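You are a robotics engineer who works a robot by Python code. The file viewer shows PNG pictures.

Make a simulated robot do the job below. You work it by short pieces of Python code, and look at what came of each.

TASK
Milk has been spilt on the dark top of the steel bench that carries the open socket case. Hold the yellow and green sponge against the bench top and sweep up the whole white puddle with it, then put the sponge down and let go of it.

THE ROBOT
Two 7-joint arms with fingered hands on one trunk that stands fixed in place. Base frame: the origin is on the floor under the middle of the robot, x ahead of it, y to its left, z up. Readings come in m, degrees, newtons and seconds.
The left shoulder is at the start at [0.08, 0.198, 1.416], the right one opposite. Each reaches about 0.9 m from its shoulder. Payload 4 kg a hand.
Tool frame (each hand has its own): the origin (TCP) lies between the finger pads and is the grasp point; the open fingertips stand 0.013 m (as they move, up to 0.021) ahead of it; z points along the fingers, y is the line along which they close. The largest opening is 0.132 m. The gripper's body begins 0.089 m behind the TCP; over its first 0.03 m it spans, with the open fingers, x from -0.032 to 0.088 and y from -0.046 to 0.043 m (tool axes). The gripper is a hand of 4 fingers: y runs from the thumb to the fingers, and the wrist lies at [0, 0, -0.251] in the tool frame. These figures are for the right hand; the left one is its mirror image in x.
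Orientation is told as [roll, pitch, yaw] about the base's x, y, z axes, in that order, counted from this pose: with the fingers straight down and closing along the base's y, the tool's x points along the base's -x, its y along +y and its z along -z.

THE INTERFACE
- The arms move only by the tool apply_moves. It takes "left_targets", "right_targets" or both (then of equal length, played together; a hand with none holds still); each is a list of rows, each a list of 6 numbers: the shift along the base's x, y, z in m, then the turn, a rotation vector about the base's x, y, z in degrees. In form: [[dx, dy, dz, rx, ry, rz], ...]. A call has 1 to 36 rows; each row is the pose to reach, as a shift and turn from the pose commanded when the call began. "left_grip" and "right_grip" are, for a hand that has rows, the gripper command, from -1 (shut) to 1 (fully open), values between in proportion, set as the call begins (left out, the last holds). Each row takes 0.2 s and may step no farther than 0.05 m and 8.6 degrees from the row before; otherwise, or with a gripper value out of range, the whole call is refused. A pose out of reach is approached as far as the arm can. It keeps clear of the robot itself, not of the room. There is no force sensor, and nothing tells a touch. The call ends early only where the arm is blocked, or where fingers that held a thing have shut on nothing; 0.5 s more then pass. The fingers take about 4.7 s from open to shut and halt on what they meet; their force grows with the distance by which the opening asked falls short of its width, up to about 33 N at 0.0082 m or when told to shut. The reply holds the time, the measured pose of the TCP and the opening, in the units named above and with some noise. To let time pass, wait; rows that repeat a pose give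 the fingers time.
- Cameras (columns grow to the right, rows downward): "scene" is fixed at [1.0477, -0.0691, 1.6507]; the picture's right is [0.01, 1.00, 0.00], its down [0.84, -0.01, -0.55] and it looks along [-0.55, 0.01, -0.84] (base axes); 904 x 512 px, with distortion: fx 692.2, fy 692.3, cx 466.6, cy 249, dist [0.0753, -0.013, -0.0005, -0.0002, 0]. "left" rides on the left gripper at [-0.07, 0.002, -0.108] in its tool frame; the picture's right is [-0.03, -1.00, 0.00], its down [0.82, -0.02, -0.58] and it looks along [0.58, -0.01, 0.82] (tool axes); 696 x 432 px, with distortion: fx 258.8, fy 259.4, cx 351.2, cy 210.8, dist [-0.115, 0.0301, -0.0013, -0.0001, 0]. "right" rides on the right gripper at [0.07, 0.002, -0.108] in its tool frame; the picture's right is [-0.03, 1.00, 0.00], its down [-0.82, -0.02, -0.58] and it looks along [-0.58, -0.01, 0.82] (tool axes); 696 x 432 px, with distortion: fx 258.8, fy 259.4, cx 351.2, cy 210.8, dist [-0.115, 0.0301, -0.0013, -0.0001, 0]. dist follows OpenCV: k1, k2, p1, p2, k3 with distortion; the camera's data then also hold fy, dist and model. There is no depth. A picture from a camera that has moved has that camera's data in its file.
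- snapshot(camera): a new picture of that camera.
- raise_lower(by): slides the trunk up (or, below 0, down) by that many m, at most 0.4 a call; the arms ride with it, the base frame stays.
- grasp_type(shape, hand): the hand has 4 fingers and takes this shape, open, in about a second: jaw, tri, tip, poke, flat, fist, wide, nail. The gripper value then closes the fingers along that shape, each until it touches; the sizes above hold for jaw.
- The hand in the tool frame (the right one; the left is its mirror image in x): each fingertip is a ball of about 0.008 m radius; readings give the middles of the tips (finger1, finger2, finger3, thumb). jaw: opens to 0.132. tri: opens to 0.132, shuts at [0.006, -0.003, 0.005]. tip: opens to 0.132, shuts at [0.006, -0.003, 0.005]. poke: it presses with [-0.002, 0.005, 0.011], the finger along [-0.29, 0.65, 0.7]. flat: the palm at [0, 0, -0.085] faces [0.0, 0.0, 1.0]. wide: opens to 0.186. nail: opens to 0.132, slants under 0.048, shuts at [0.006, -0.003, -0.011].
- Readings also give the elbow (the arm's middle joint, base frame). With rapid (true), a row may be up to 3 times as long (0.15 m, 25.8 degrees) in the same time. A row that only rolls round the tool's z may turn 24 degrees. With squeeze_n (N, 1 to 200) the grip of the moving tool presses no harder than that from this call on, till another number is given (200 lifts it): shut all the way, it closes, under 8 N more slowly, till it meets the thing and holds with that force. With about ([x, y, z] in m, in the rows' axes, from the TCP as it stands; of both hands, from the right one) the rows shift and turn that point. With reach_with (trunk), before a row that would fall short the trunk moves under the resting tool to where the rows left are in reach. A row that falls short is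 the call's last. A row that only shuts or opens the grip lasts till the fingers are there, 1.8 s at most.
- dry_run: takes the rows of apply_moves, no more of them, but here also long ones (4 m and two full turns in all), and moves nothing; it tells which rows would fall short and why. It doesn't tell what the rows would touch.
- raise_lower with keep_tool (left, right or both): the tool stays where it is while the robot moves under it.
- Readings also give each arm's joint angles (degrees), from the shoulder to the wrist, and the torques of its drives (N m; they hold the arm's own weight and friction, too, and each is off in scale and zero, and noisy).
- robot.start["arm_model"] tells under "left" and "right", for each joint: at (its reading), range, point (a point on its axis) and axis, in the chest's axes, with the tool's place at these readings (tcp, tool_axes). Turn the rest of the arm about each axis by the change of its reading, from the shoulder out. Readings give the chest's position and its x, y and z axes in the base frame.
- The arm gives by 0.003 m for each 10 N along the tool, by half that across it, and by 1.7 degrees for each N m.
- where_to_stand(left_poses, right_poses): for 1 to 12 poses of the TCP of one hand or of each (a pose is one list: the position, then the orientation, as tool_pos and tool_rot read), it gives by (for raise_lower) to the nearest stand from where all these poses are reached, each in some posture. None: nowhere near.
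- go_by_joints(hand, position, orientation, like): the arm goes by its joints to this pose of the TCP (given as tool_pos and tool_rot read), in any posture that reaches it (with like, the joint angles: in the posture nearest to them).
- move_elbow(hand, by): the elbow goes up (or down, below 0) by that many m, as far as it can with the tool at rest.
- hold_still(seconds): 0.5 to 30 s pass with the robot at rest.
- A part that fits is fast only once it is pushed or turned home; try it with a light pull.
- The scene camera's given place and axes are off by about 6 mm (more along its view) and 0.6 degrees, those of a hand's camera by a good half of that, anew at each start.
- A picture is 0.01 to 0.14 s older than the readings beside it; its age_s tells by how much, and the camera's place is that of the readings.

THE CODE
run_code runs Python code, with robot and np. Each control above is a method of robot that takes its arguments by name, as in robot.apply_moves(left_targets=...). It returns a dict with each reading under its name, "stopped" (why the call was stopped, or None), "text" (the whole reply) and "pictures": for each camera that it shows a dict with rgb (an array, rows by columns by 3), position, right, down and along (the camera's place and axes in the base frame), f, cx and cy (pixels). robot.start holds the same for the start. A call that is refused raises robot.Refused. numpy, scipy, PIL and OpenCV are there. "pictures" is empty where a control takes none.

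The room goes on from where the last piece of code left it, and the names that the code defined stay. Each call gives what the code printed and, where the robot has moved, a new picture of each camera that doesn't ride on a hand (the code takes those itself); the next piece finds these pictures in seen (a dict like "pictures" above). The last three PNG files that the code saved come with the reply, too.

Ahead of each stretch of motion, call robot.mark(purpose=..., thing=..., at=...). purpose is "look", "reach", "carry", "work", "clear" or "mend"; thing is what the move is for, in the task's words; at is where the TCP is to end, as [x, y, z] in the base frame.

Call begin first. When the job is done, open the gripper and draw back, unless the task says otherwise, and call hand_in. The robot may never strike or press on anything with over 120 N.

Request:
begin()

```text
The code runs in /workdir/runs/start0.
clock: 0.0
left_tool_pos: [0.6074, 0.1878, 1.1036]
left_tool_rot: [0.0, 0.0, 0.0]
left_finger_gap: 0.1318
left_shape: jaw
left_fingertips: [[-0.0168, 0.0734, 0.0053], [0.0177, 0.0734, 0.0044], [0.0184, -0.0737, 0.0051], [-0.0185, -0.0742, 0.0048]]
left_joint angles: [-1.1, 21.5, 56.2, 37.6, 114.5, 154.3, -154.4]
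left_joint torques: [0.56, 13.1, 17.99, 6.1, -0.01, 0.31, 0.14]
left_elbow: [0.3137, 0.1931, 1.2579]
right_tool_pos: [0.3846, -0.2513, 1.0148]
right_tool_rot: [0.0, -0.1, 0.1]
right_finger_gap: 0.1316
right_shape: jaw
right_fingertips: [[0.0172, 0.0735, 0.005], [-0.0186, 0.0745, 0.0045], [-0.0177, -0.0741, 0.0049], [0.0174, -0.0739, 0.0046]]
right_joint angles: [10.1, -38.3, 71.1, 83.8, 111.1, 158.1, 11.0]
right_joint torques: [-0.56, 5.48, 10.64, 6.37, -0.05, -0.03, 0.15]
right_elbow: [0.0964, -0.202, 1.1614]
trunk travel left (down, up): [-0.826, 0.014]
chest position: [0.0032, 0.0007, 1.4163]
chest axes: [[1.0, 0.0, -0.0022], [0.0, 1.0, 0.0001], [0.0022, -0.0001, 1.0]]
at 0 s; pictures: scene
```

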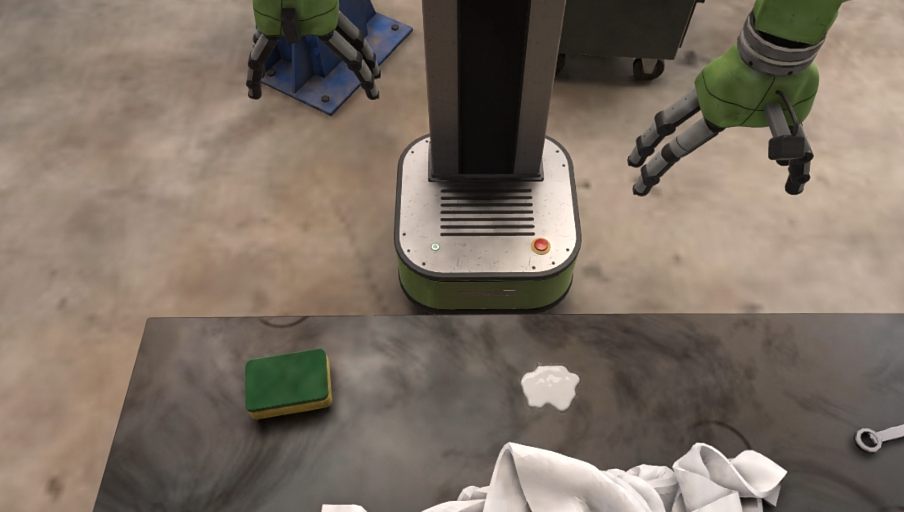

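```python
from PIL import Image
import cv2
print({k:(v if k not in('pictures','text') else None) for k,v in robot.start.items()})
P={}
for c in ['scene','left','right']:
    r=robot.snapshot(camera=c)
    p=r['pictures'][c]; P[c]=p
    print(c,{k:v for k,v in p.items() if k!='rgb'})
    im=Image.fromarray(p['rgb']); im.resize((im.width*2,im.height*2),Image.LANCZOS).save(c+'0.png')
```

```text
{'stopped': None, 'text': None, 'clock': 0.0, 'left_tool_pos': [0.6074, 0.1878, 1.1036], 'left_tool_rot': [0.0, 0.0, 0.0], 'left_finger_gap': 0.1318, 'left_shape': 'jaw', 'left_fingertips': [[-0.0168, 0.0734, 0.0053], [0.0177, 0.0734, 0.0044], [0.0184, -0.0737, 0.0051], [-0.0185, -0.0742, 0.0048]], 'left_joint angles': [-1.1, 21.5, 56.2, 37.6, 114.5, 154.3, -154.4], 'left_joint torques': [0.56, 13.1, 17.99, 6.1, -0.01, 0.31, 0.14], 'left_elbow': [0.3137, 0.1931, 1.2579], 'right_tool_pos': [0.3846, -0.2513, 1.0148], 'right_tool_rot': [0.0, -0.1, 0.1], 'right_finger_gap': 0.1316, 'right_shape': 'jaw', 'right_fingertips': [[0.0172, 0.0735, 0.005], [-0.0186, 0.0745, 0.0045], [-0.0177, -0.0741, 0.0049], [0.0174, -0.0739, 0.0046]], 'right_joint angles': [10.1, -38.3, 71.1, 83.8, 111.1, 158.1, 11.0], 'right_joint torques': [-0.56, 5.48, 10.64, 6.37, -0.05, -0.03, 0.15], 'right_elbow': [0.0964, -0.202, 1.1614], 'trunk travel left (down, up)': [-0.826, 0.014], 'chest position': [0.0032, 0.0007, 1.4163], 'chest axes': [[1.0, 0.0, -0.0022], [0.0, 1.0, 0.0001], [0.0022, -0.0001, 1.0]], 'pictures': None, 'arm_model': {'left': {'at': [-1.06, 21.47, 56.2, 37.6, 114.53, 154.31, -154.42], 'range': [[-107.0, 107.0], [-66.0, 124.0], [-26.0, 95.0], [2.0, 147.0], [-164.0, 164.0], [-164.0, 164.0], [-172.0, 172.0]], 'point': [[0.0767, 0.1977, 0.1003], [0.0769, 0.1977, 0.0003], [0.1387, 0.1966, -0.1559],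 [0.3104, 0.1934, -0.1561], [0.4141, 0.1915, -0.1468], [0.6015, 0.1881, -0.0578], [0.6017, 0.188, -0.1278]], 'axis': [[-0.0022, 0.0001, 1.0], [-0.0184, -0.9998, 0.0001], [-0.0184, -0.9998, 0.0001], [-0.0184, -0.9998, 0.0001], [-0.9032, 0.0166, -0.4289], [-0.7829, 0.374, 0.4971], [-0.0037, 0.0004, 1.0]], 'slides': [False, False, False, False, False, False, False], 'tcp': [0.6024, 0.188, -0.3092], 'tool_axes': [[-1.0, -0.0002, -0.0037], [-0.0002, 1.0, -0.0004], [0.0037, -0.0004, -1.0]]}, 'right': {'at': [10.15, -38.28, 71.09, 83.76, 111.14, 158.13, 10.99], 'range': [[-107.0, 107.0], [-66.0, 124.0], [-26.0, 95.0], [2.0, 147.0], [-164.0, 164.0], [-164.0, 164.0], [-172.0, 172.0]], 'point': [[0.0767, -0.1973, 0.1004], [0.0769, -0.1973, 0.0003], [-0.0252, -0.179, -0.1317], [0.0944, -0.2004, -0.2531], [0.1962, -0.2186, -0.2414], [0.3787, -0.2513, -0.1483], [0.3789, -0.2513, -0.2183]], 'axis': [[0.0022, -0.0001, -1.0], [-0.1762, -0.9844, -0.0002], [-0.1762, -0.9844, -0.0002], [-0.1762, -0.9844, -0.0002], [0.8795, -0.1575, 0.4491], [0.852, 0.1649, -0.4969], [0.0038, -0.0001, -1.0]], 'slides': [False, False, False, False, False, False, False], 'tcp': [0.3796, -0.2513, -0.3996], 'tool_axes': [[-1.0, 0.0001, -0.0038], [0.0001, 1.0, -0.0001], [0.0038, -0.0001, -1.0]]}}}
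scene {'position': array([ 1.0477, -0.0691,  1.6507]), 'right': array([0.0148, 0.9999, 0.    ]), 'down': array([ 0.8378, -0.0124, -0.5459]), 'along': array([-0.5458,  0.0081, -0.8378]), 'f': 692.2, 'cx': 466.6, 'cy': 249.0, 'fy': 692.3, 'dist': array([ 0.0753, -0.013 , -0.0005, -0.0002,  0.    ]), 'model': 'radial', 'age_s': 0.117}
left {'position': array([0.6777, 0.1898, 1.2134]), 'right': array([ 2.540e-02, -9.997e-01,  9.000e-04]), 'down': array([-0.815 , -0.0202,  0.5793]), 'along': array([-0.579 , -0.0154, -0.8152]), 'f': 258.8, 'cx': 351.2, 'cy': 210.8, 'fy': 259.4, 'dist': array([-1.15e-01,  3.01e-02, -1.30e-03, -1.00e-04,  0.00e+00]), 'model': 'radial', 'age_s': 0.047}
right {'position': array([ 0.3145, -0.2494,  1.124 ]), 'right': array([ 2.480e-02,  9.997e-01, -7.000e-04]), 'down': array([ 0.817 , -0.0199,  0.5763]), 'along': array([ 0.576 , -0.0149, -0.8173]), 'f': 258.8, 'cx': 351.2, 'cy': 210.8, 'fy': 259.4, 'dist': array([-1.15e-01,  3.01e-02, -1.30e-03, -1.00e-04,  0.00e+00]), 'model': 'radial', 'age_s': 0.024}
at 0 s; pictures: scene0.png, left0.png, right0.png
```

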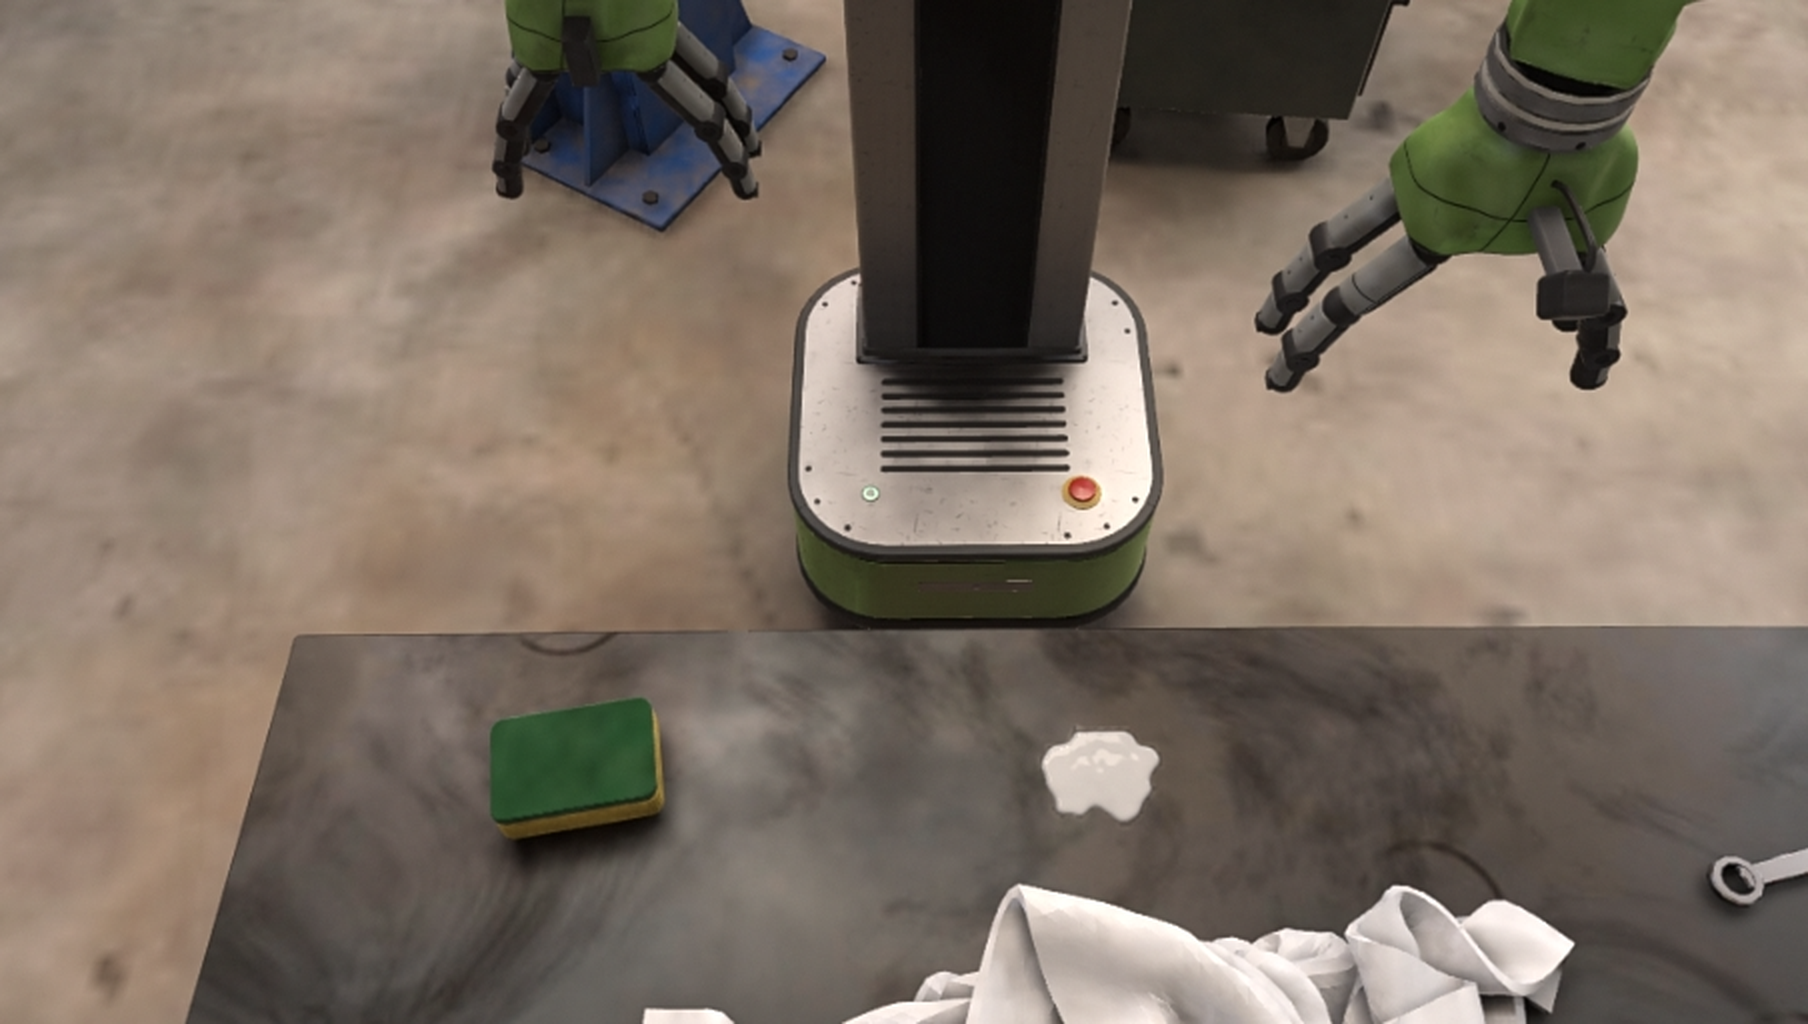

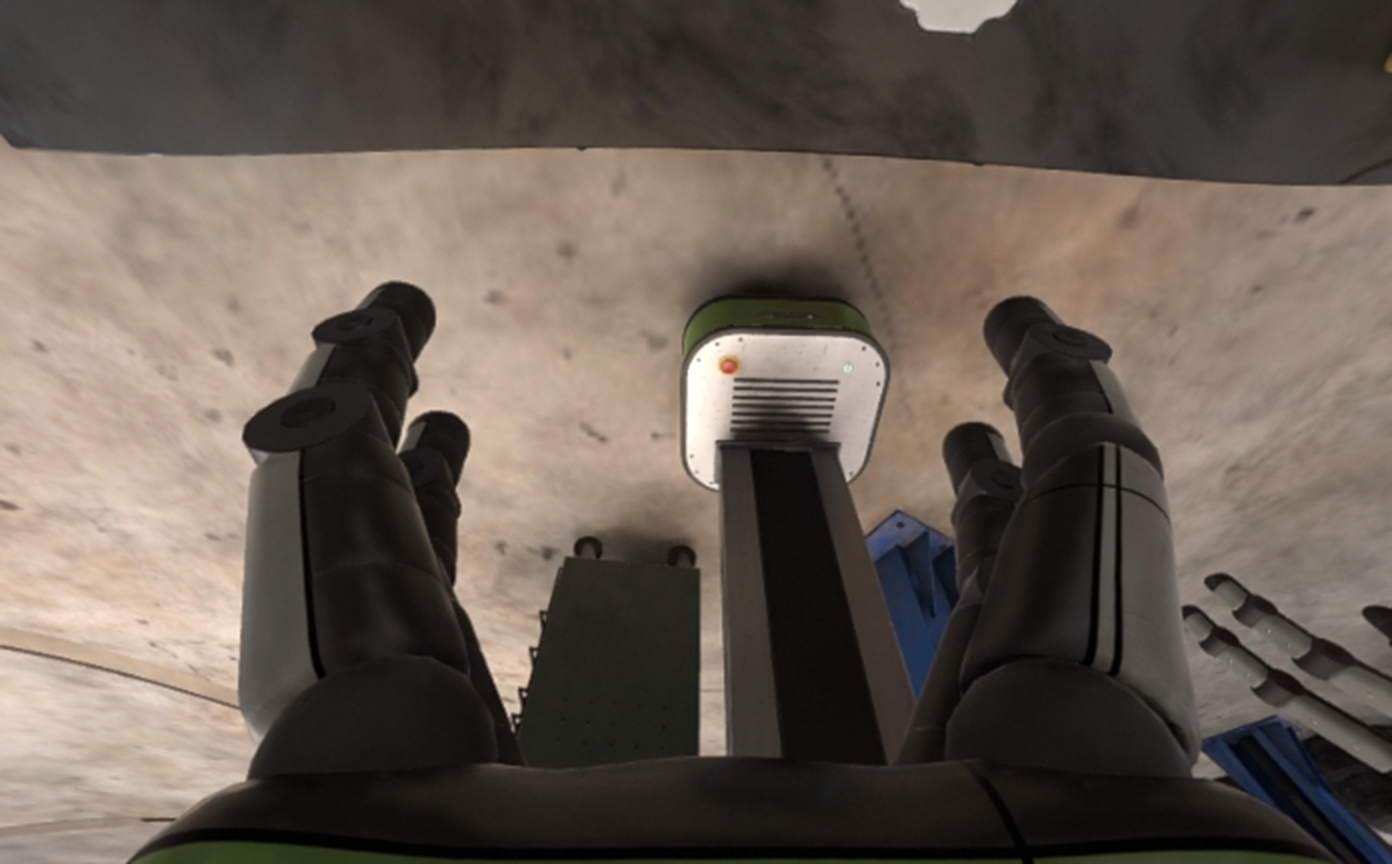

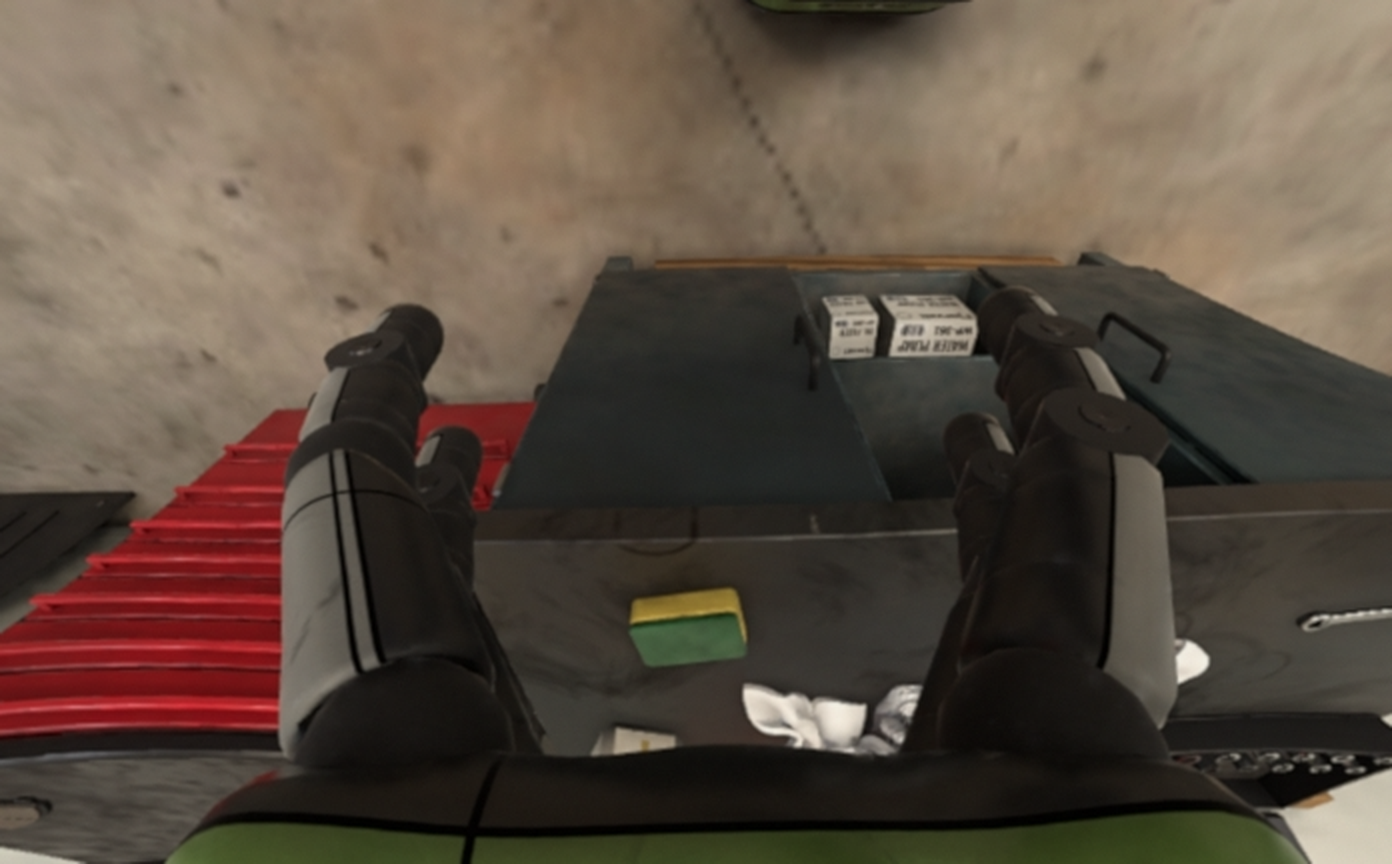

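```python
def crop(p,x0,y0,x1,y1,s,name,g=1.0):
    a=p['rgb'][y0:y1,x0:x1]
    a=(255*(a/255.)**g).astype(np.uint8)
    im=cv2.resize(a,None,fx=s,fy=s,interpolation=cv2.INTER_CUBIC)
    Image.fromarray(im).save(name)
def ray(p,u,v):
    K=np.array([[p['f'],0,p['cx']],[0,p['fy'],p['cy']],[0,0,1]])
    x,y=cv2.undistortPointsIter(np.array([[[u,v]]],float),K,np.array(p['dist']),None,None,(3,100,1e-9))[0,0]
    d=x*p['right']+y*p['down']+p['along']
    return np.array(p['position']),d/np.linalg.norm(d)
def onz(p,u,v,z):
    o,d=ray(p,u,v); return o+d*(z-o[2])/d[2]
def tri(*rs):
    A=np.zeros((3,3));b=np.zeros(3)
    for o,d in rs:
        M=np.eye(3)-np.outer(d,d);A+=M;b+=M@o
    X=np.linalg.solve(A,b)
    return X,[float(np.linalg.norm(np.cross(X-o,d))) for o,d in rs]
def proj(p,X):
    X=np.atleast_2d(X)-p['position']
    c=np.stack([X@p['right'],X@p['down'],X@p['along']],1)
    K=np.array([[p['f'],0,p['cx']],[0,p['fy'],p['cy']],[0,0,1]])
    return cv2.projectPoints(c,np.zeros(3),np.zeros(3),K,np.array(p['dist']))[0][:,0]
crop(P['scene'],230,330,350,440,8,'a.png',0.8)
crop(P['right'],295,250,395,350,9,'b.png',0.7)
crop(P['scene'],500,340,610,430,8,'c.png',0.8)
```

```text
at 0 s; pictures: a.png, b.png, c.png
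```

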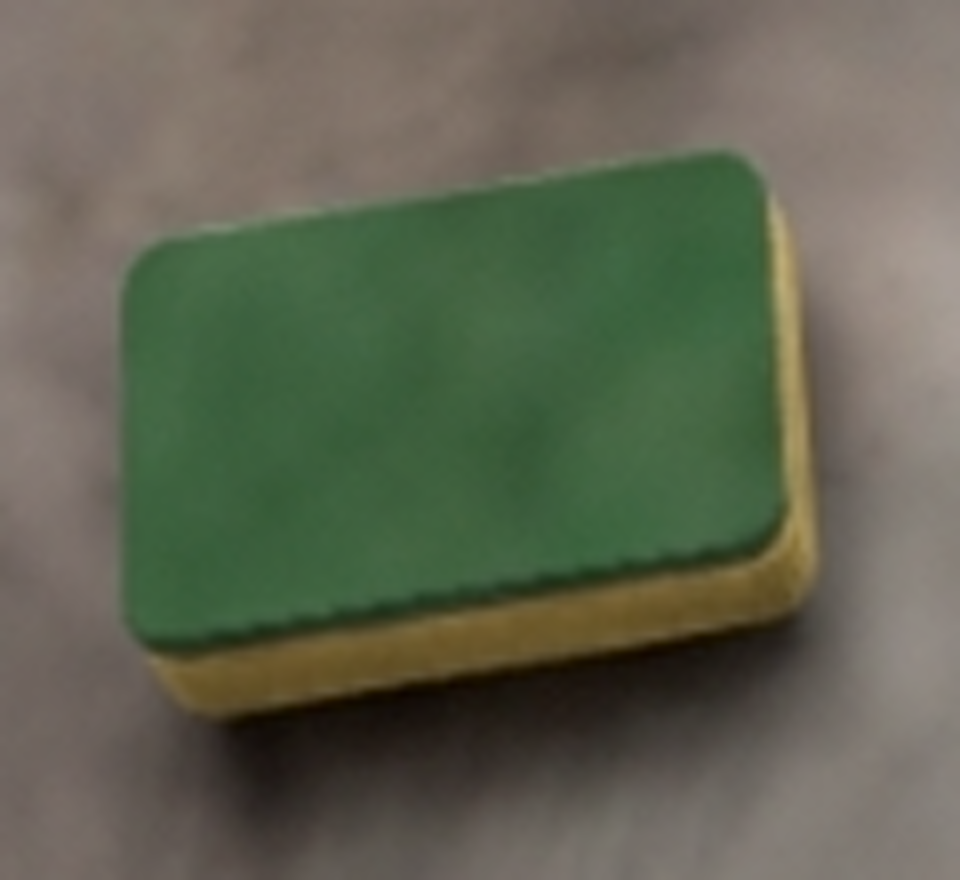

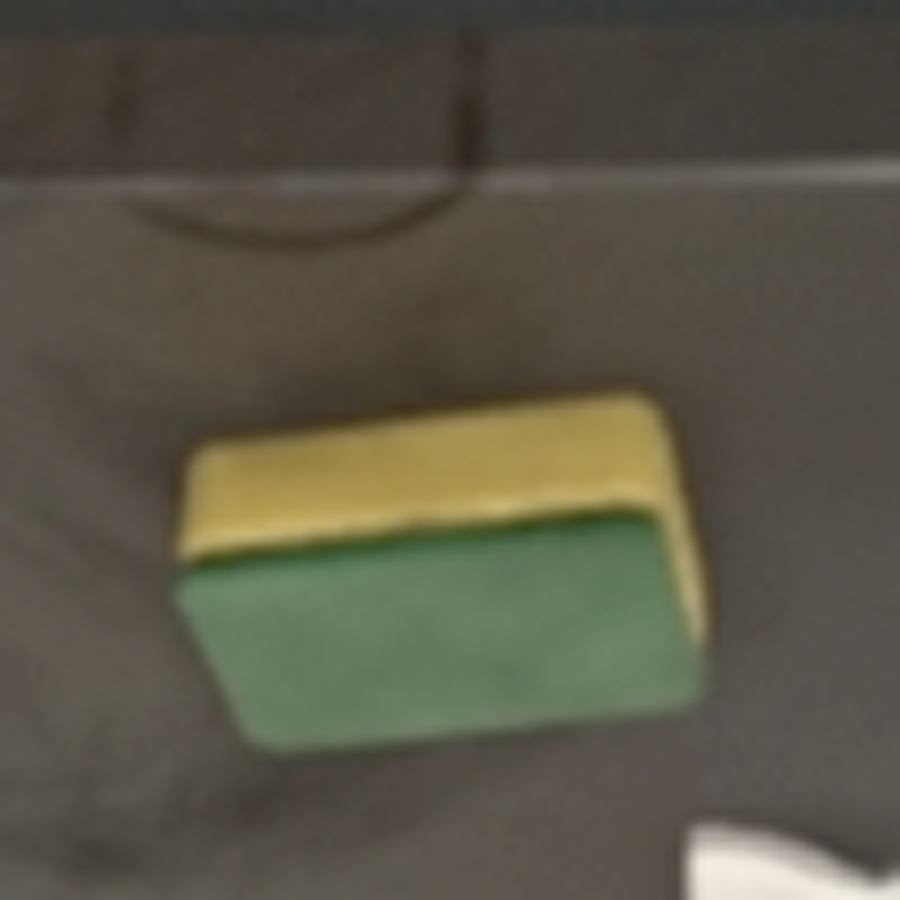

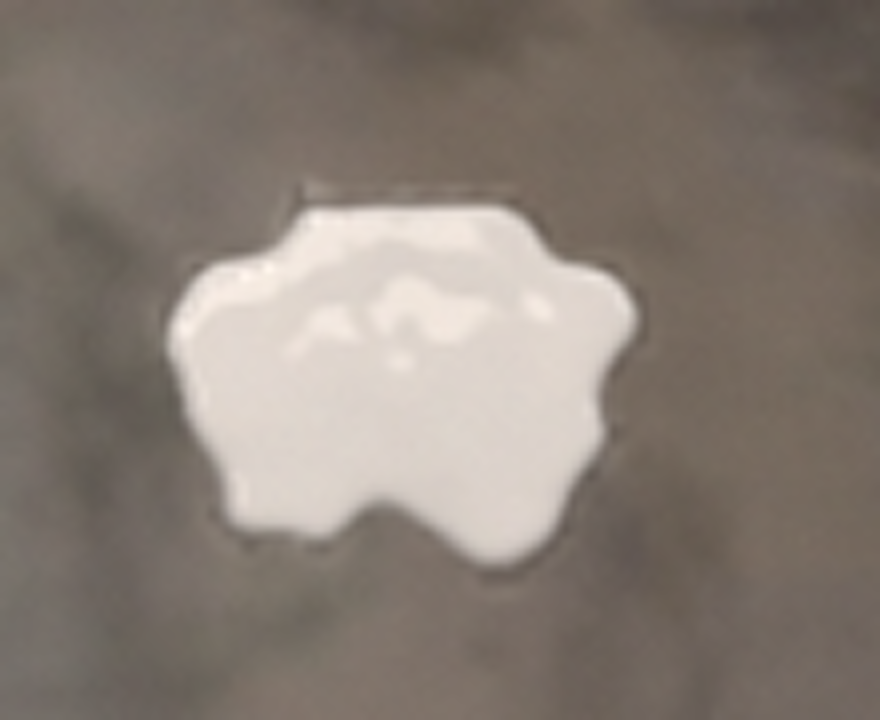

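```python
S=lambda x,y:(230+(x+.5)/8-.5,330+(y+.5)/8-.5)
Rr=lambda x,y:(295+(x+.5)/9-.5,250+(y+.5)/9-.5)
C=lambda x,y:(500+(x+.5)/8-.5,340+(y+.5)/8-.5)
pairs=[((120,243),(170,583)),((765,140),(660,520)),((788,535),(712,703)),((120,645),(255,757))]
pts=[]
for a,b in pairs:
    X,e=tri(ray(P['scene'],*S(*a)),ray(P['right'],*Rr(*b)));pts.append(X);print(X.round(4),e)
pts=np.array(pts);print(pts.mean(0),[np.linalg.norm(pts[i]-pts[(i+1)%4]) for i in range(4)])
print('ring',tri(ray(P['scene'],615/2,634/2),ray(P['right'],*Rr(470,180))))
print('ring',tri(ray(P['scene'],563/2,653/2),ray(P['right'],*Rr(295,243))))
print('wrench',tri(ray(P['scene'],1735/2,880/2),ray(P['right'],1313/2,622/2)))
print('puddle',tri(ray(P['scene'],*C(305,208)),ray(P['left'],975/2,31/2)),tri(ray(P['scene'],*C(510,208)),ray(P['left'],922/2,28/2)))
for z in (0.82,0.83,0.84,0.85,0.86,0.87):
    print(z,'edge',onz(P['scene'],147,318,z).round(3),onz(P['scene'],550,314.5,z).round(3),onz(P['scene'],900,313,z).round(3),'L',onz(P['left'],290,74,z).round(3),onz(P['left'],490,82,z).round(3),'R',onz(P['right'],*Rr(470,180),z).round(3))
```

```text
[ 0.6992 -0.3258  0.878 ] [0.0035402391698921214, 0.0035402391698921153]
[ 0.6828 -0.2337  0.8759] [0.002240898538936101, 0.002240898538936184]
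[ 0.7457 -0.2231  0.8762] [0.003060917844571902, 0.0030609178445718858]
[ 0.7614 -0.3156  0.8784] [0.0033177049839443976, 0.003317704983944483]
[ 0.72229414 -0.27456748  0.87713832] [np.float64(0.09363200208720758), np.float64(0.0638328104757545), np.float64(0.09383203800978068), np.float64(0.06302693626097951)]
ring (array([ 0.62524115, -0.26693935,  0.84504194]), [0.0026791182132702065, 0.0026791182132702217])
ring (array([ 0.63938146, -0.29848748,  0.84670538]), [0.0022775877328365317, 0.0022775877328365586])
wrench (array([0.79242224, 0.39618901, 0.84415726]), [0.0006710942645449254, 0.0006710942645446859])
puddle (array([0.70408146, 0.0264214 , 0.85223956]), [0.0037618180169750005, 0.0037618180169750074]) (array([0.70359659, 0.05831358, 0.85088124]), [0.003616198882035989, 0.003616198882035876])
0.82 edge [ 0.61  -0.486  0.82 ] [0.613 0.05  0.82 ] [0.616 0.509 0.82 ] L [0.629 0.273 0.82 ] [ 0.63  -0.012  0.82 ] R [ 0.652 -0.266  0.82 ]
0.83 edge [ 0.615 -0.481  0.83 ] [0.619 0.048 0.83 ] [0.621 0.502 0.83 ] L [0.63  0.271 0.83 ] [ 0.631 -0.007  0.83 ] R [ 0.641 -0.265  0.83 ]
0.84 edge [ 0.62  -0.476  0.84 ] [0.624 0.047 0.84 ] [0.626 0.495 0.84 ] L [0.632 0.269 0.84 ] [ 0.632 -0.001  0.84 ] R [ 0.63  -0.265  0.84 ]
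0.85 edge [ 0.625 -0.471  0.85 ] [0.629 0.045 0.85 ] [0.631 0.488 0.85 ] L [0.633 0.267 0.85 ] [0.633 0.004 0.85 ] R [ 0.619 -0.264  0.85 ]
0.86 edge [ 0.631 -0.466  0.86 ] [0.634 0.044 0.86 ] [0.637 0.481 0.86 ] L [0.634 0.265 0.86 ] [0.635 0.009 0.86 ] R [ 0.608 -0.263  0.86 ]
0.87 edge [ 0.636 -0.461  0.87 ] [0.64  0.043 0.87 ] [0.642 0.474 0.87 ] L [0.635 0.263 0.87 ] [0.636 0.014 0.87 ] R [ 0.597 -0.263  0.87 ]
at 0 s; pictures: none, as the robot has not moved
```

```python
from scipy.spatial.transform import Rotation as Rot
R0=np.diag([-1.,1,-1])
def Rm(rpy): return Rot.from_euler('xyz',rpy,degrees=True).as_matrix()@R0
print(Rm([0,-25,10]).round(3))
ZB=0.846
g=P['scene']['rgb'].min(2); m=np.zeros_like(g); m[355:420,510:590]=g[355:420,510:590]>150
cn=max(cv2.findContours(m,cv2.RETR_EXTERNAL,cv2.CHAIN_APPROX_NONE)[0],key=len)[:,0]
pud=np.array([onz(P['scene'],u,v,ZB) for u,v in cn]);print(pud.min(0),pud.max(0),pud.mean(0))
for uv in [(510,443),(490,490),(465,488),(325,506),(640,466),(700,444)]:
    print(uv,[onz(P['scene'],*uv,z).round(3) for z in (ZB,ZB+.04)])
for th in (10,15,20,22,25,30,35):
    for ye in (0.07,0.10,0.13):
        r=robot.where_to_stand(right_poses=[[0.722,-0.275,0.868,0,-th,10],[0.75,ye,0.866,0,-th,22]])
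        print(th,ye,r['text'][:200])
```

```text
[[-0.893 -0.174  0.416]
 [-0.157  0.985  0.073]
 [-0.423  0.    -0.906]]
[0.69888266 0.00262084 0.846     ] [0.75444557 0.07332562 0.846     ] [0.72537224 0.0372058  0.846     ]
(510, 443) [array([ 0.795, -0.015,  0.846]), array([ 0.807, -0.017,  0.886])]
(490, 490) [array([ 0.847, -0.04 ,  0.846]), array([ 0.857, -0.041,  0.886])]
(465, 488) [array([ 0.844, -0.068,  0.846]), array([ 0.854, -0.068,  0.886])]
(325, 506) [array([ 0.86 , -0.223,  0.846]), array([ 0.87 , -0.215,  0.886])]
(640, 466) [array([0.822, 0.132, 0.846]), array([0.833, 0.122, 0.886])]
(700, 444) [array([0.797, 0.205, 0.846]), array([0.81 , 0.192, 0.886])]
10 0.07 by: None
10 0.1 by: None
10 0.13 by: None
15 0.07 by: None
15 0.1 by: None
15 0.13 by: None
20 0.07 by: None
20 0.1 by: None
20 0.13 by: None
22 0.07 by: None
22 0.1 by: None
22 0.13 by: None
25 0.07 by: None
25 0.1 by: None
25 0.13 by: None
30 0.07 by: -0.3
30 0.1 by: -0.3
30 0.13 by: None
35 0.07 by: -0.3
35 0.1 by: -0.3
35 0.13 by: -0.3
at 0 s; pictures: scene
```

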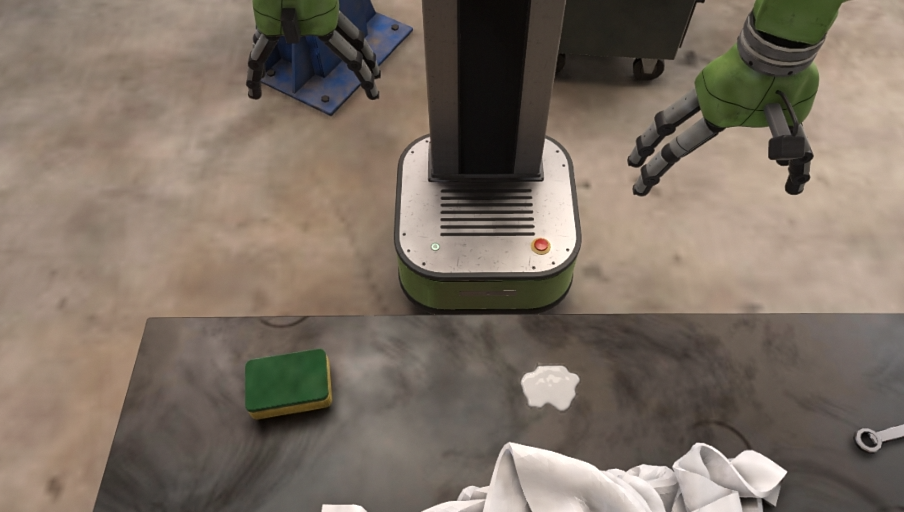

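```python
for th in (20,24,26,28,30):
    out=[]
    for (x,y,yw) in [(0.725,0.04,10),(0.725,0.04,20),(0.73,0.07,10),(0.73,0.07,20),(0.74,0.07,10),(0.74,0.07,20),(0.73,0.10,20),(0.74,0.10,20)]:
        r=robot.where_to_stand(right_poses=[[x,y,0.866,0,-th,yw]])
        out.append(r['text'][4:12].strip())
    print(th,out)
am=robot.start['arm_model']
def fk(side,q,chest=np.array([0.0032,0.0007,1.4163])):
    m=am[side];T=np.eye(4);pts=[]
    for i in range(7):
        a=np.array(m['axis'][i]);a/=np.linalg.norm(a);p=np.array(m['point'][i])
        pts.append((T@np.r_[p,1])[:3]+chest)
        R=Rot.from_rotvec(a*np.radians(q[i]-m['at'][i])).as_matrix()
        A=np.eye(4);A[:3,:3]=R;A[:3,3]=p-R@p;T=T@A
    return (T@np.r_[m['tcp'],1])[:3]+chest,T[:3,:3]@np.array(m['tool_axes']).T,np.array(pts)
from scipy.optimize import least_squares
def ik(side,pos,rpy,dz,q0=None):
    m=am[side];rg=np.array(m['range']);q0=np.array(m['at'] if q0 is None else q0)
    ch=np.array([0.0032,0.0007,1.4163+dz])
    def f(q):
        p,R,_=fk(side,q,ch)
        return np.r_[p-pos,0.3*Rot.from_matrix(R@Rm(rpy).T).as_rotvec(),1e-6*(q-q0)]
    s=least_squares(f,q0,bounds=(rg[:,0],rg[:,1]))
    return s.x.round(1),round(np.linalg.norm(s.fun[:6]),4)
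for dz in (-0.2,-0.25,-0.3,-0.35):
  for th in (25,28,30):
    print(dz,th,ik('right',[0.74,0.08,0.866],[0,-th,18],dz),ik('right',[0.722,-0.275,0.866],[0,-th,10],dz))
```

```text
20 ['-0.3', '-0.3', 'None', 'None', 'None', 'None', 'None', 'None']
24 ['-0.3', '-0.3', '-0.3', '-0.3', '-0.3', '-0.3', '-0.3', 'None']
26 ['-0.3', '-0.3', '-0.3', '-0.3', '-0.3', '-0.3', '-0.3', 'None']
28 ['-0.3', '-0.3', '-0.3', '-0.3', '-0.3', '-0.3', '-0.3', '-0.3']
30 ['-0.3', '-0.3', '-0.3', '-0.3', '-0.3', '-0.3', '-0.3', '-0.3']
-0.2 25 (array([-23.6,  53.4,  12.3,  33.5, 151.6,  88.5,  69.8]), np.float64(0.0)) (array([ 10.2,  27.2,  38.6,  42.5, 156.6, 102.3,  38.9]), np.float64(0.0))
-0.2 28 (array([-23.7,  48. ,  16.2,  37. , 151.8,  87.3,  70.3]), np.float64(0.0)) (array([ 10.7,  23.9,  39.9,  45.3, 159. ,  99.6,  39.7]), np.float64(0.0))
-0.2 30 (array([-23.8,  44.7,  18.5,  38.9, 152. ,  86. ,  70.9]), np.float64(0.0)) (array([ 11. ,  21.7,  41.1,  46.6, 160.7,  97.5,  40.3]), np.float64(0.0))
-0.25 25 (array([-23.6,  54.1,  16. ,  35.6, 148.2,  97.1,  65.9]), np.float64(0.0)) (array([ 10.2,  29.6,  41. ,  43.9, 152.4, 110.9,  35.7]), np.float64(0.0))
-0.25 28 (array([-23.7,  48.9,  19.8,  38.8, 148.5,  95.6,  66.6]), np.float64(0.0)) (array([ 10.7,  26.3,  42.3,  46.9, 154.9, 108.3,  36.8]), np.float64(0.0))
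-0.25 30 (array([-23.8,  45.9,  21.9,  40.9, 148.8,  94.3,  67.2]), np.float64(0.0)) (array([ 11. ,  24.1,  43.2,  48.6, 156.6, 106.3,  37.5]), np.float64(0.0))
-0.3 25 (array([-23.6,  56.9,  17.9,  36.3, 144.8, 104.5,  62.4]), np.float64(0.0)) (array([ 10.2,  35.3,  36.8,  49.8, 146.6, 121.7,  30.9]), np.float64(0.0))
-0.3 28 (array([-23.7,  51.9,  21.7,  39.6, 145.2, 103.1,  63.1]), np.float64(0.0)) (array([ 10.7,  31.8,  38.7,  52.3, 149.4, 118.8,  32.4]), np.float64(0.0))
-0.3 30 (array([-23.8,  48.8,  23.7,  41.7, 145.5, 101.9,  63.6]), np.float64(0.0)) (array([ 11. ,  29.6,  39.8,  53.9, 151.3, 116.7,  33.5]), np.float64(0.0))
-0.35 25 (array([-23.6,  61.6,  18.3,  35.8, 141.8, 110.8,  59.1]), np.float64(0.0)) (array([ 10.2,  40.2,  37.8,  48.8, 141.9, 129.5,  26.8]), np.float64(0.0))
-0.35 28 (array([-23.7,  56.4,  22.4,  39.1, 142.1, 109.6,  59.7]), np.float64(0.0)) (array([ 10.7,  36.7,  39.8,  51.4, 144.8, 126.7,  28.6]), np.float64(0.0))
-0.35 30 (array([-23.7,  53.2,  24.6,  41.2, 142.4, 108.5,  60.3]), np.float64(0.0)) (array([ 11. ,  34.5,  41. ,  53. , 146.8, 124.6,  29.9]), np.float64(0.0))
at 0 s; pictures: scene
```

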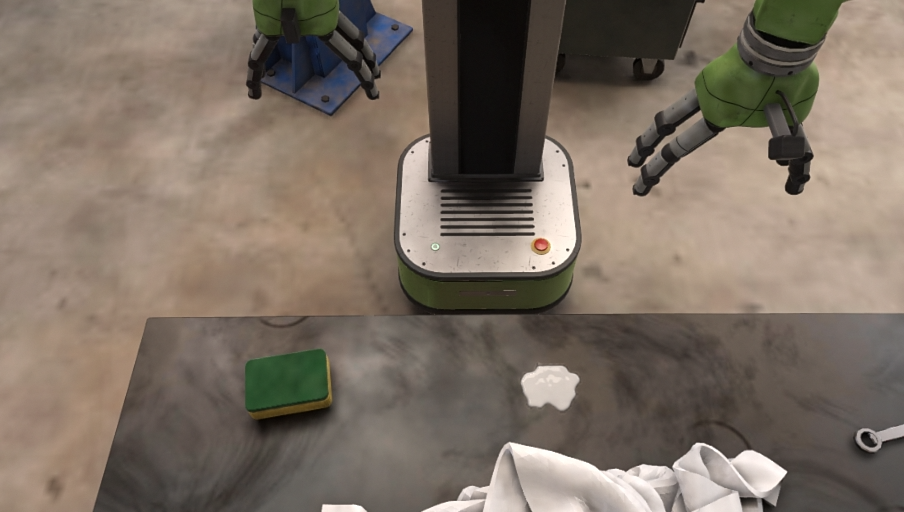

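```python
cmd={'left':(np.array([0.6074,0.1878,1.1036]),Rm([0,0,0])),'right':(np.array([0.3846,-0.2513,1.0148]),Rm([0,0,0]))}
def rows_to(side,pos,rpy,n):
    p0,Ra=cmd[side];rv=Rot.from_matrix(Rm(rpy)@Ra.T).as_rotvec(degrees=True)
    t=np.arange(1,n+1)/n;s=t*t*(3-2*t)
    return [list(map(float,np.r_[(np.array(pos)-p0)*k,rv*k])) for k in s]
def show(r,side='right'):
    print('stopped',r['stopped'],'clock',r.get('clock'))
    for k in ('tool_pos','tool_rot','finger_gap','fingertips','joint angles','joint torques','elbow'): print(k,r.get(side+'_'+k))
    print('chest',r.get('chest position'))
pre=[0.682,-0.282,0.96]
print(ik('right',pre,[0,-25,10],0),ik('right',pre,[0,-25,10],-0.27))
for lp in ([0.43,0.25,1.06],[0.45,0.25,1.05],[0.45,0.25,1.03]): print(lp,ik('left',lp,[0,0,0],0))
rr=rows_to('right',pre,[0,-25,10],12);lr=rows_to('left',[0.43,0.25,1.03],[0,0,0],12)
print(robot.dry_run(right_targets=rr,left_targets=lr)['text'])
```

```text
(array([ 11.8,  15.1,  38.7,  43.4, 163.5,  88.2,  41.6]), np.float64(0.0)) (array([ 11.8,  31.9,  46.2,  54.9, 134.8, 141.1,  18.5]), np.float64(0.0))
[0.43, 0.25, 1.06] (array([   8.4,  -32. ,   84.6,   65. ,  106.8,  162.8, -171.6]), np.float64(0.0))
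[0.45, 0.25, 1.05] (array([   7.9,  -24.4,   77.2,   64.8,  106.8,  162.8, -171.1]), np.float64(0.0))
[0.45, 0.25, 1.03] (array([   7.9,  -21.2,   67.9,   71. ,  106.9,  162.7, -171. ]), np.float64(0.0))
every row is in reach
left fingertips at the last pose, as now bent (base frame): [[0.446, 0.324, 1.027], [0.41, 0.324, 1.027], [0.411, 0.176, 1.027], [0.447, 0.176, 1.027]]
right fingertips at the last pose, as now bent (base frame): [[0.654, -0.212, 0.948], [0.686, -0.206, 0.964], [0.711, -0.352, 0.964], [0.679, -0.357, 0.948]]
at 0 s; pictures: scene
```

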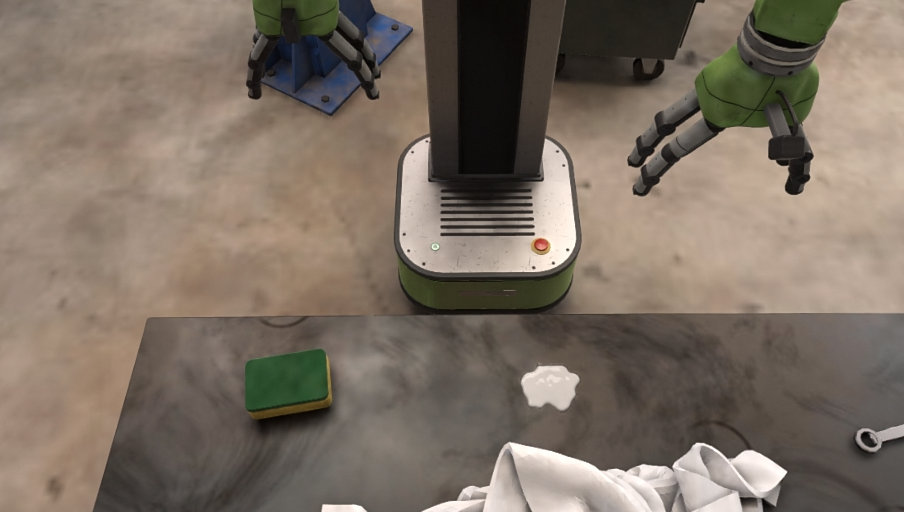

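```python
pre=[0.68,-0.282,0.975]; lp=[0.45,0.21,1.07]
rr=rows_to('right',pre,[0,-25,10],12);lr=rows_to('left',lp,[0,0,0],12)
d=robot.dry_run(right_targets=rr,left_targets=lr)['text'];print(d)
assert d.startswith('every row')
robot.mark(purpose='reach',thing='yellow and green sponge',at=pre)
r=robot.apply_moves(right_targets=rr,left_targets=lr)
cmd['right']=(np.array(pre),Rm([0,-25,10]));cmd['left']=(np.array(lp),Rm([0,0,0]))
show(r);show(r,'left')
H1=robot.snapshot(camera='right')['pictures']['right']
crop(H1,0,0,696,432,2,'a.png',0.8)
```

```text
every row is in reach
left fingertips at the last pose, as now bent (base frame): [[0.466, 0.284, 1.067], [0.43, 0.284, 1.067], [0.431, 0.136, 1.067], [0.467, 0.136, 1.067]]
right fingertips at the last pose, as now bent (base frame): [[0.652, -0.212, 0.963], [0.684, -0.206, 0.979], [0.709, -0.352, 0.979], [0.677, -0.357, 0.963]]
stopped None clock 3.5
tool_pos [0.6766, -0.2827, 0.9757]
tool_rot [-0.2, -24.8, 10.0]
finger_gap 0.1316
fingertips [[0.0172, 0.0735, 0.005], [-0.0186, 0.0745, 0.0045], [-0.0177, -0.0741, 0.0049], [0.0174, -0.0739, 0.0046]]
joint angles [11.8, 17.7, 28.6, 58.4, 159.2, 97.7, 38.8]
joint torques [-0.42, 15.25, 12.45, 7.32, 0.09, -0.24, 0.12]
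elbow [0.2728, -0.2357, 1.1611]
chest [0.0027, -0.0006, 1.4138]
stopped None clock 3.5
tool_pos [0.4487, 0.2096, 1.0718]
tool_rot [0.0, 0.1, 0.0]
finger_gap 0.1318
fingertips [[-0.0168, 0.0734, 0.0053], [0.0177, 0.0734, 0.0044], [0.0184, -0.0737, 0.0051], [-0.0185, -0.0742, 0.0048]]
joint angles [2.0, -33.0, 95.9, 52.1, 114.9, 153.9, -157.1]
joint torques [1.14, 6.81, 18.0, 6.28, -0.04, 0.3, 0.11]
elbow [0.1537, 0.1995, 1.2301]
chest [0.0027, -0.0006, 1.4138]
at 4 s; pictures: scene, a.png
```

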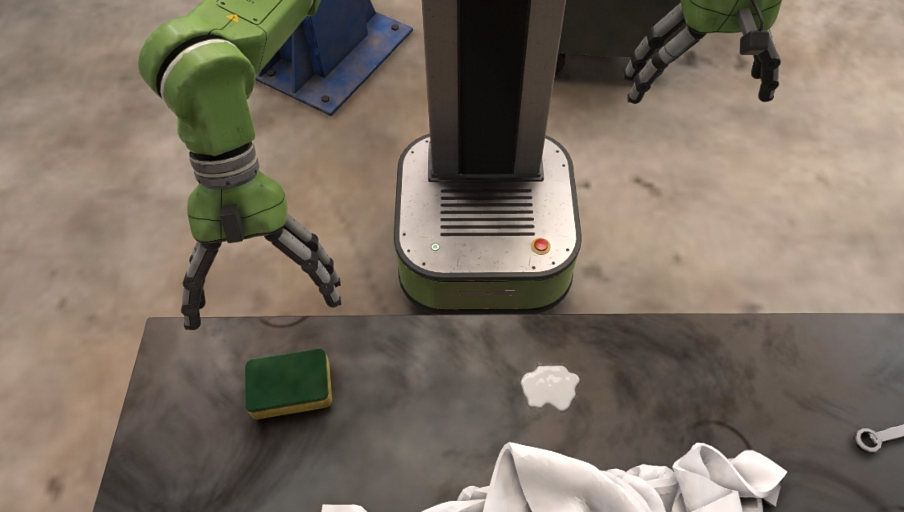

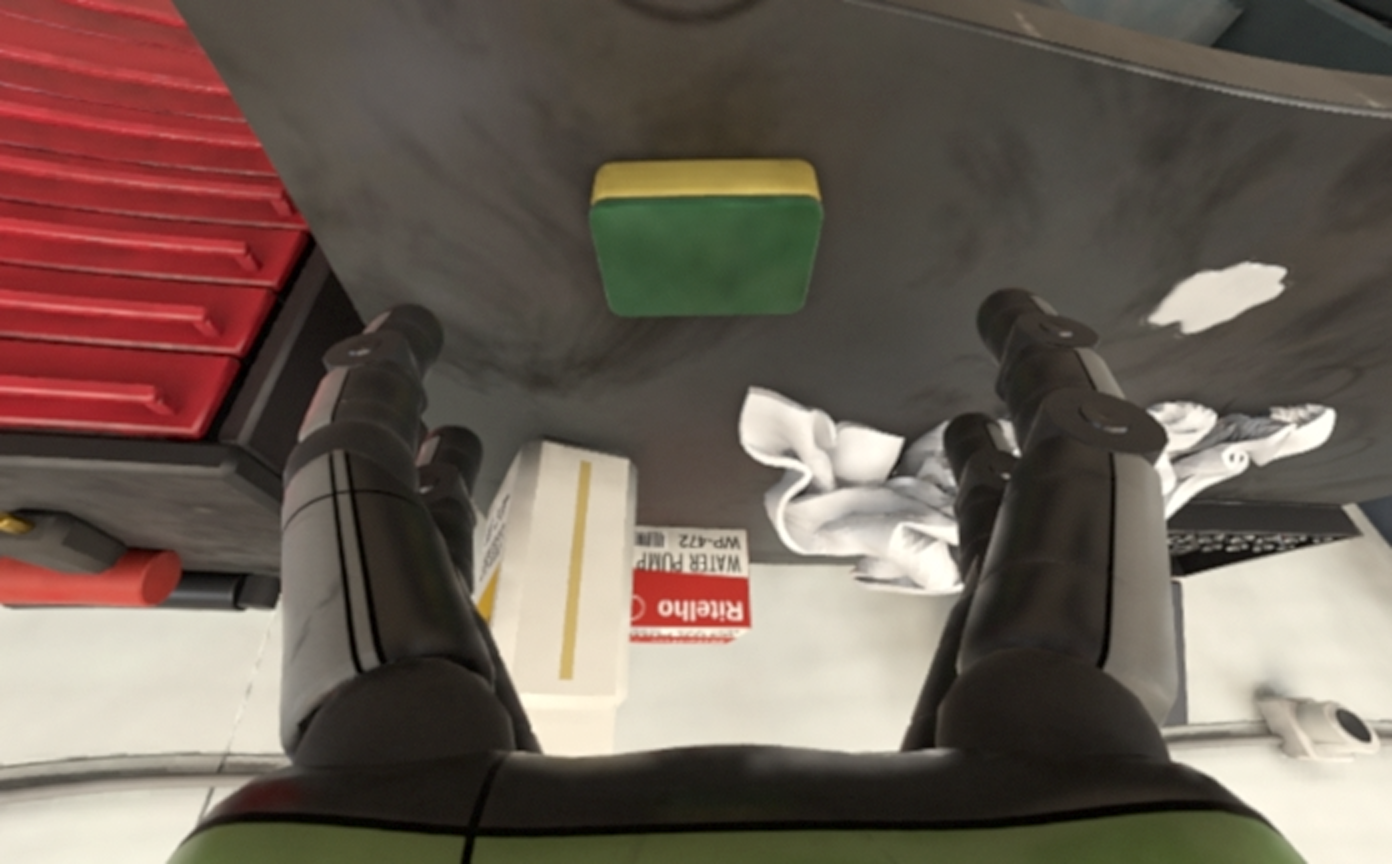

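```python
S1=seen['scene'];r1=r
robot.mark(purpose='reach',thing='yellow and green sponge',at=pre)
r=robot.raise_lower(by=-0.27,keep_tool='right')
print(r['text'])
rs=robot.snapshot(camera='right');H2=rs['pictures']['right'];r2=r
S2=robot.snapshot(camera='scene')['pictures']['scene']
crop(H2,280,60,430,180,7,'a.png',0.7)
crop(H2,560,115,660,185,9,'b.png',0.8)
print({k:v for k,v in H2.items() if k!='rgb'})
```

```text
clock: 9.1
left_tool_pos: [0.448, 0.2097, 0.8735]
left_tool_rot: [0.0, 0.1, 0.0]
left_finger_gap: 0.1318
left_shape: jaw
left_fingertips: [[-0.0168, 0.0734, 0.0053], [0.0177, 0.0734, 0.0044], [0.0184, -0.0737, 0.0051], [-0.0185, -0.0742, 0.0048]]
left_joint angles: [2.0, -30.8, 88.3, 57.5, 115.1, 153.7, -157.0]
left_joint torques: [0.71, 6.75, 17.49, 6.26, -0.03, 0.29, 0.17]
left_elbow: [0.1544, 0.1977, 1.0295]
right_tool_pos: [0.6769, -0.282, 0.9767]
right_tool_rot: [-0.2, -24.8, 10.0]
right_finger_gap: 0.1316
right_shape: jaw
right_fingertips: [[0.0172, 0.0735, 0.005], [-0.0186, 0.0745, 0.0045], [-0.0177, -0.0741, 0.0049], [0.0174, -0.0739, 0.0046]]
right_joint angles: [11.8, 25.7, 39.4, 63.4, 140.3, 132.7, 23.5]
right_joint torques: [-0.56, 16.68, 12.2, 6.25, 0.11, -0.23, 0.16]
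right_elbow: [0.3134, -0.2486, 1.0447]
right hand out of reach, approached as far as the arm can: row 1
trunk travel left (down, up): [-0.644, 0.196]
chest position: [0.0015, -0.0, 1.2344]
chest axes: [[1.0, 0.0, -0.0024], [0.0, 1.0, 0.0003], [0.0024, -0.0003, 1.0]]
{'position': array([ 0.5706, -0.2981,  1.0447]), 'right': array([-0.1514,  0.9884,  0.0066]), 'down': array([0.4943, 0.0699, 0.8664]), 'along': array([ 0.856 ,  0.1345, -0.4992]), 'f': 258.8, 'cx': 351.2, 'cy': 210.8, 'fy': 259.4, 'dist': array([-1.15e-01,  3.01e-02, -1.30e-03, -1.00e-04,  0.00e+00]), 'model': 'radial', 'age_s': 0.044}
at 9 s; pictures: scene, a.png, b.png
```

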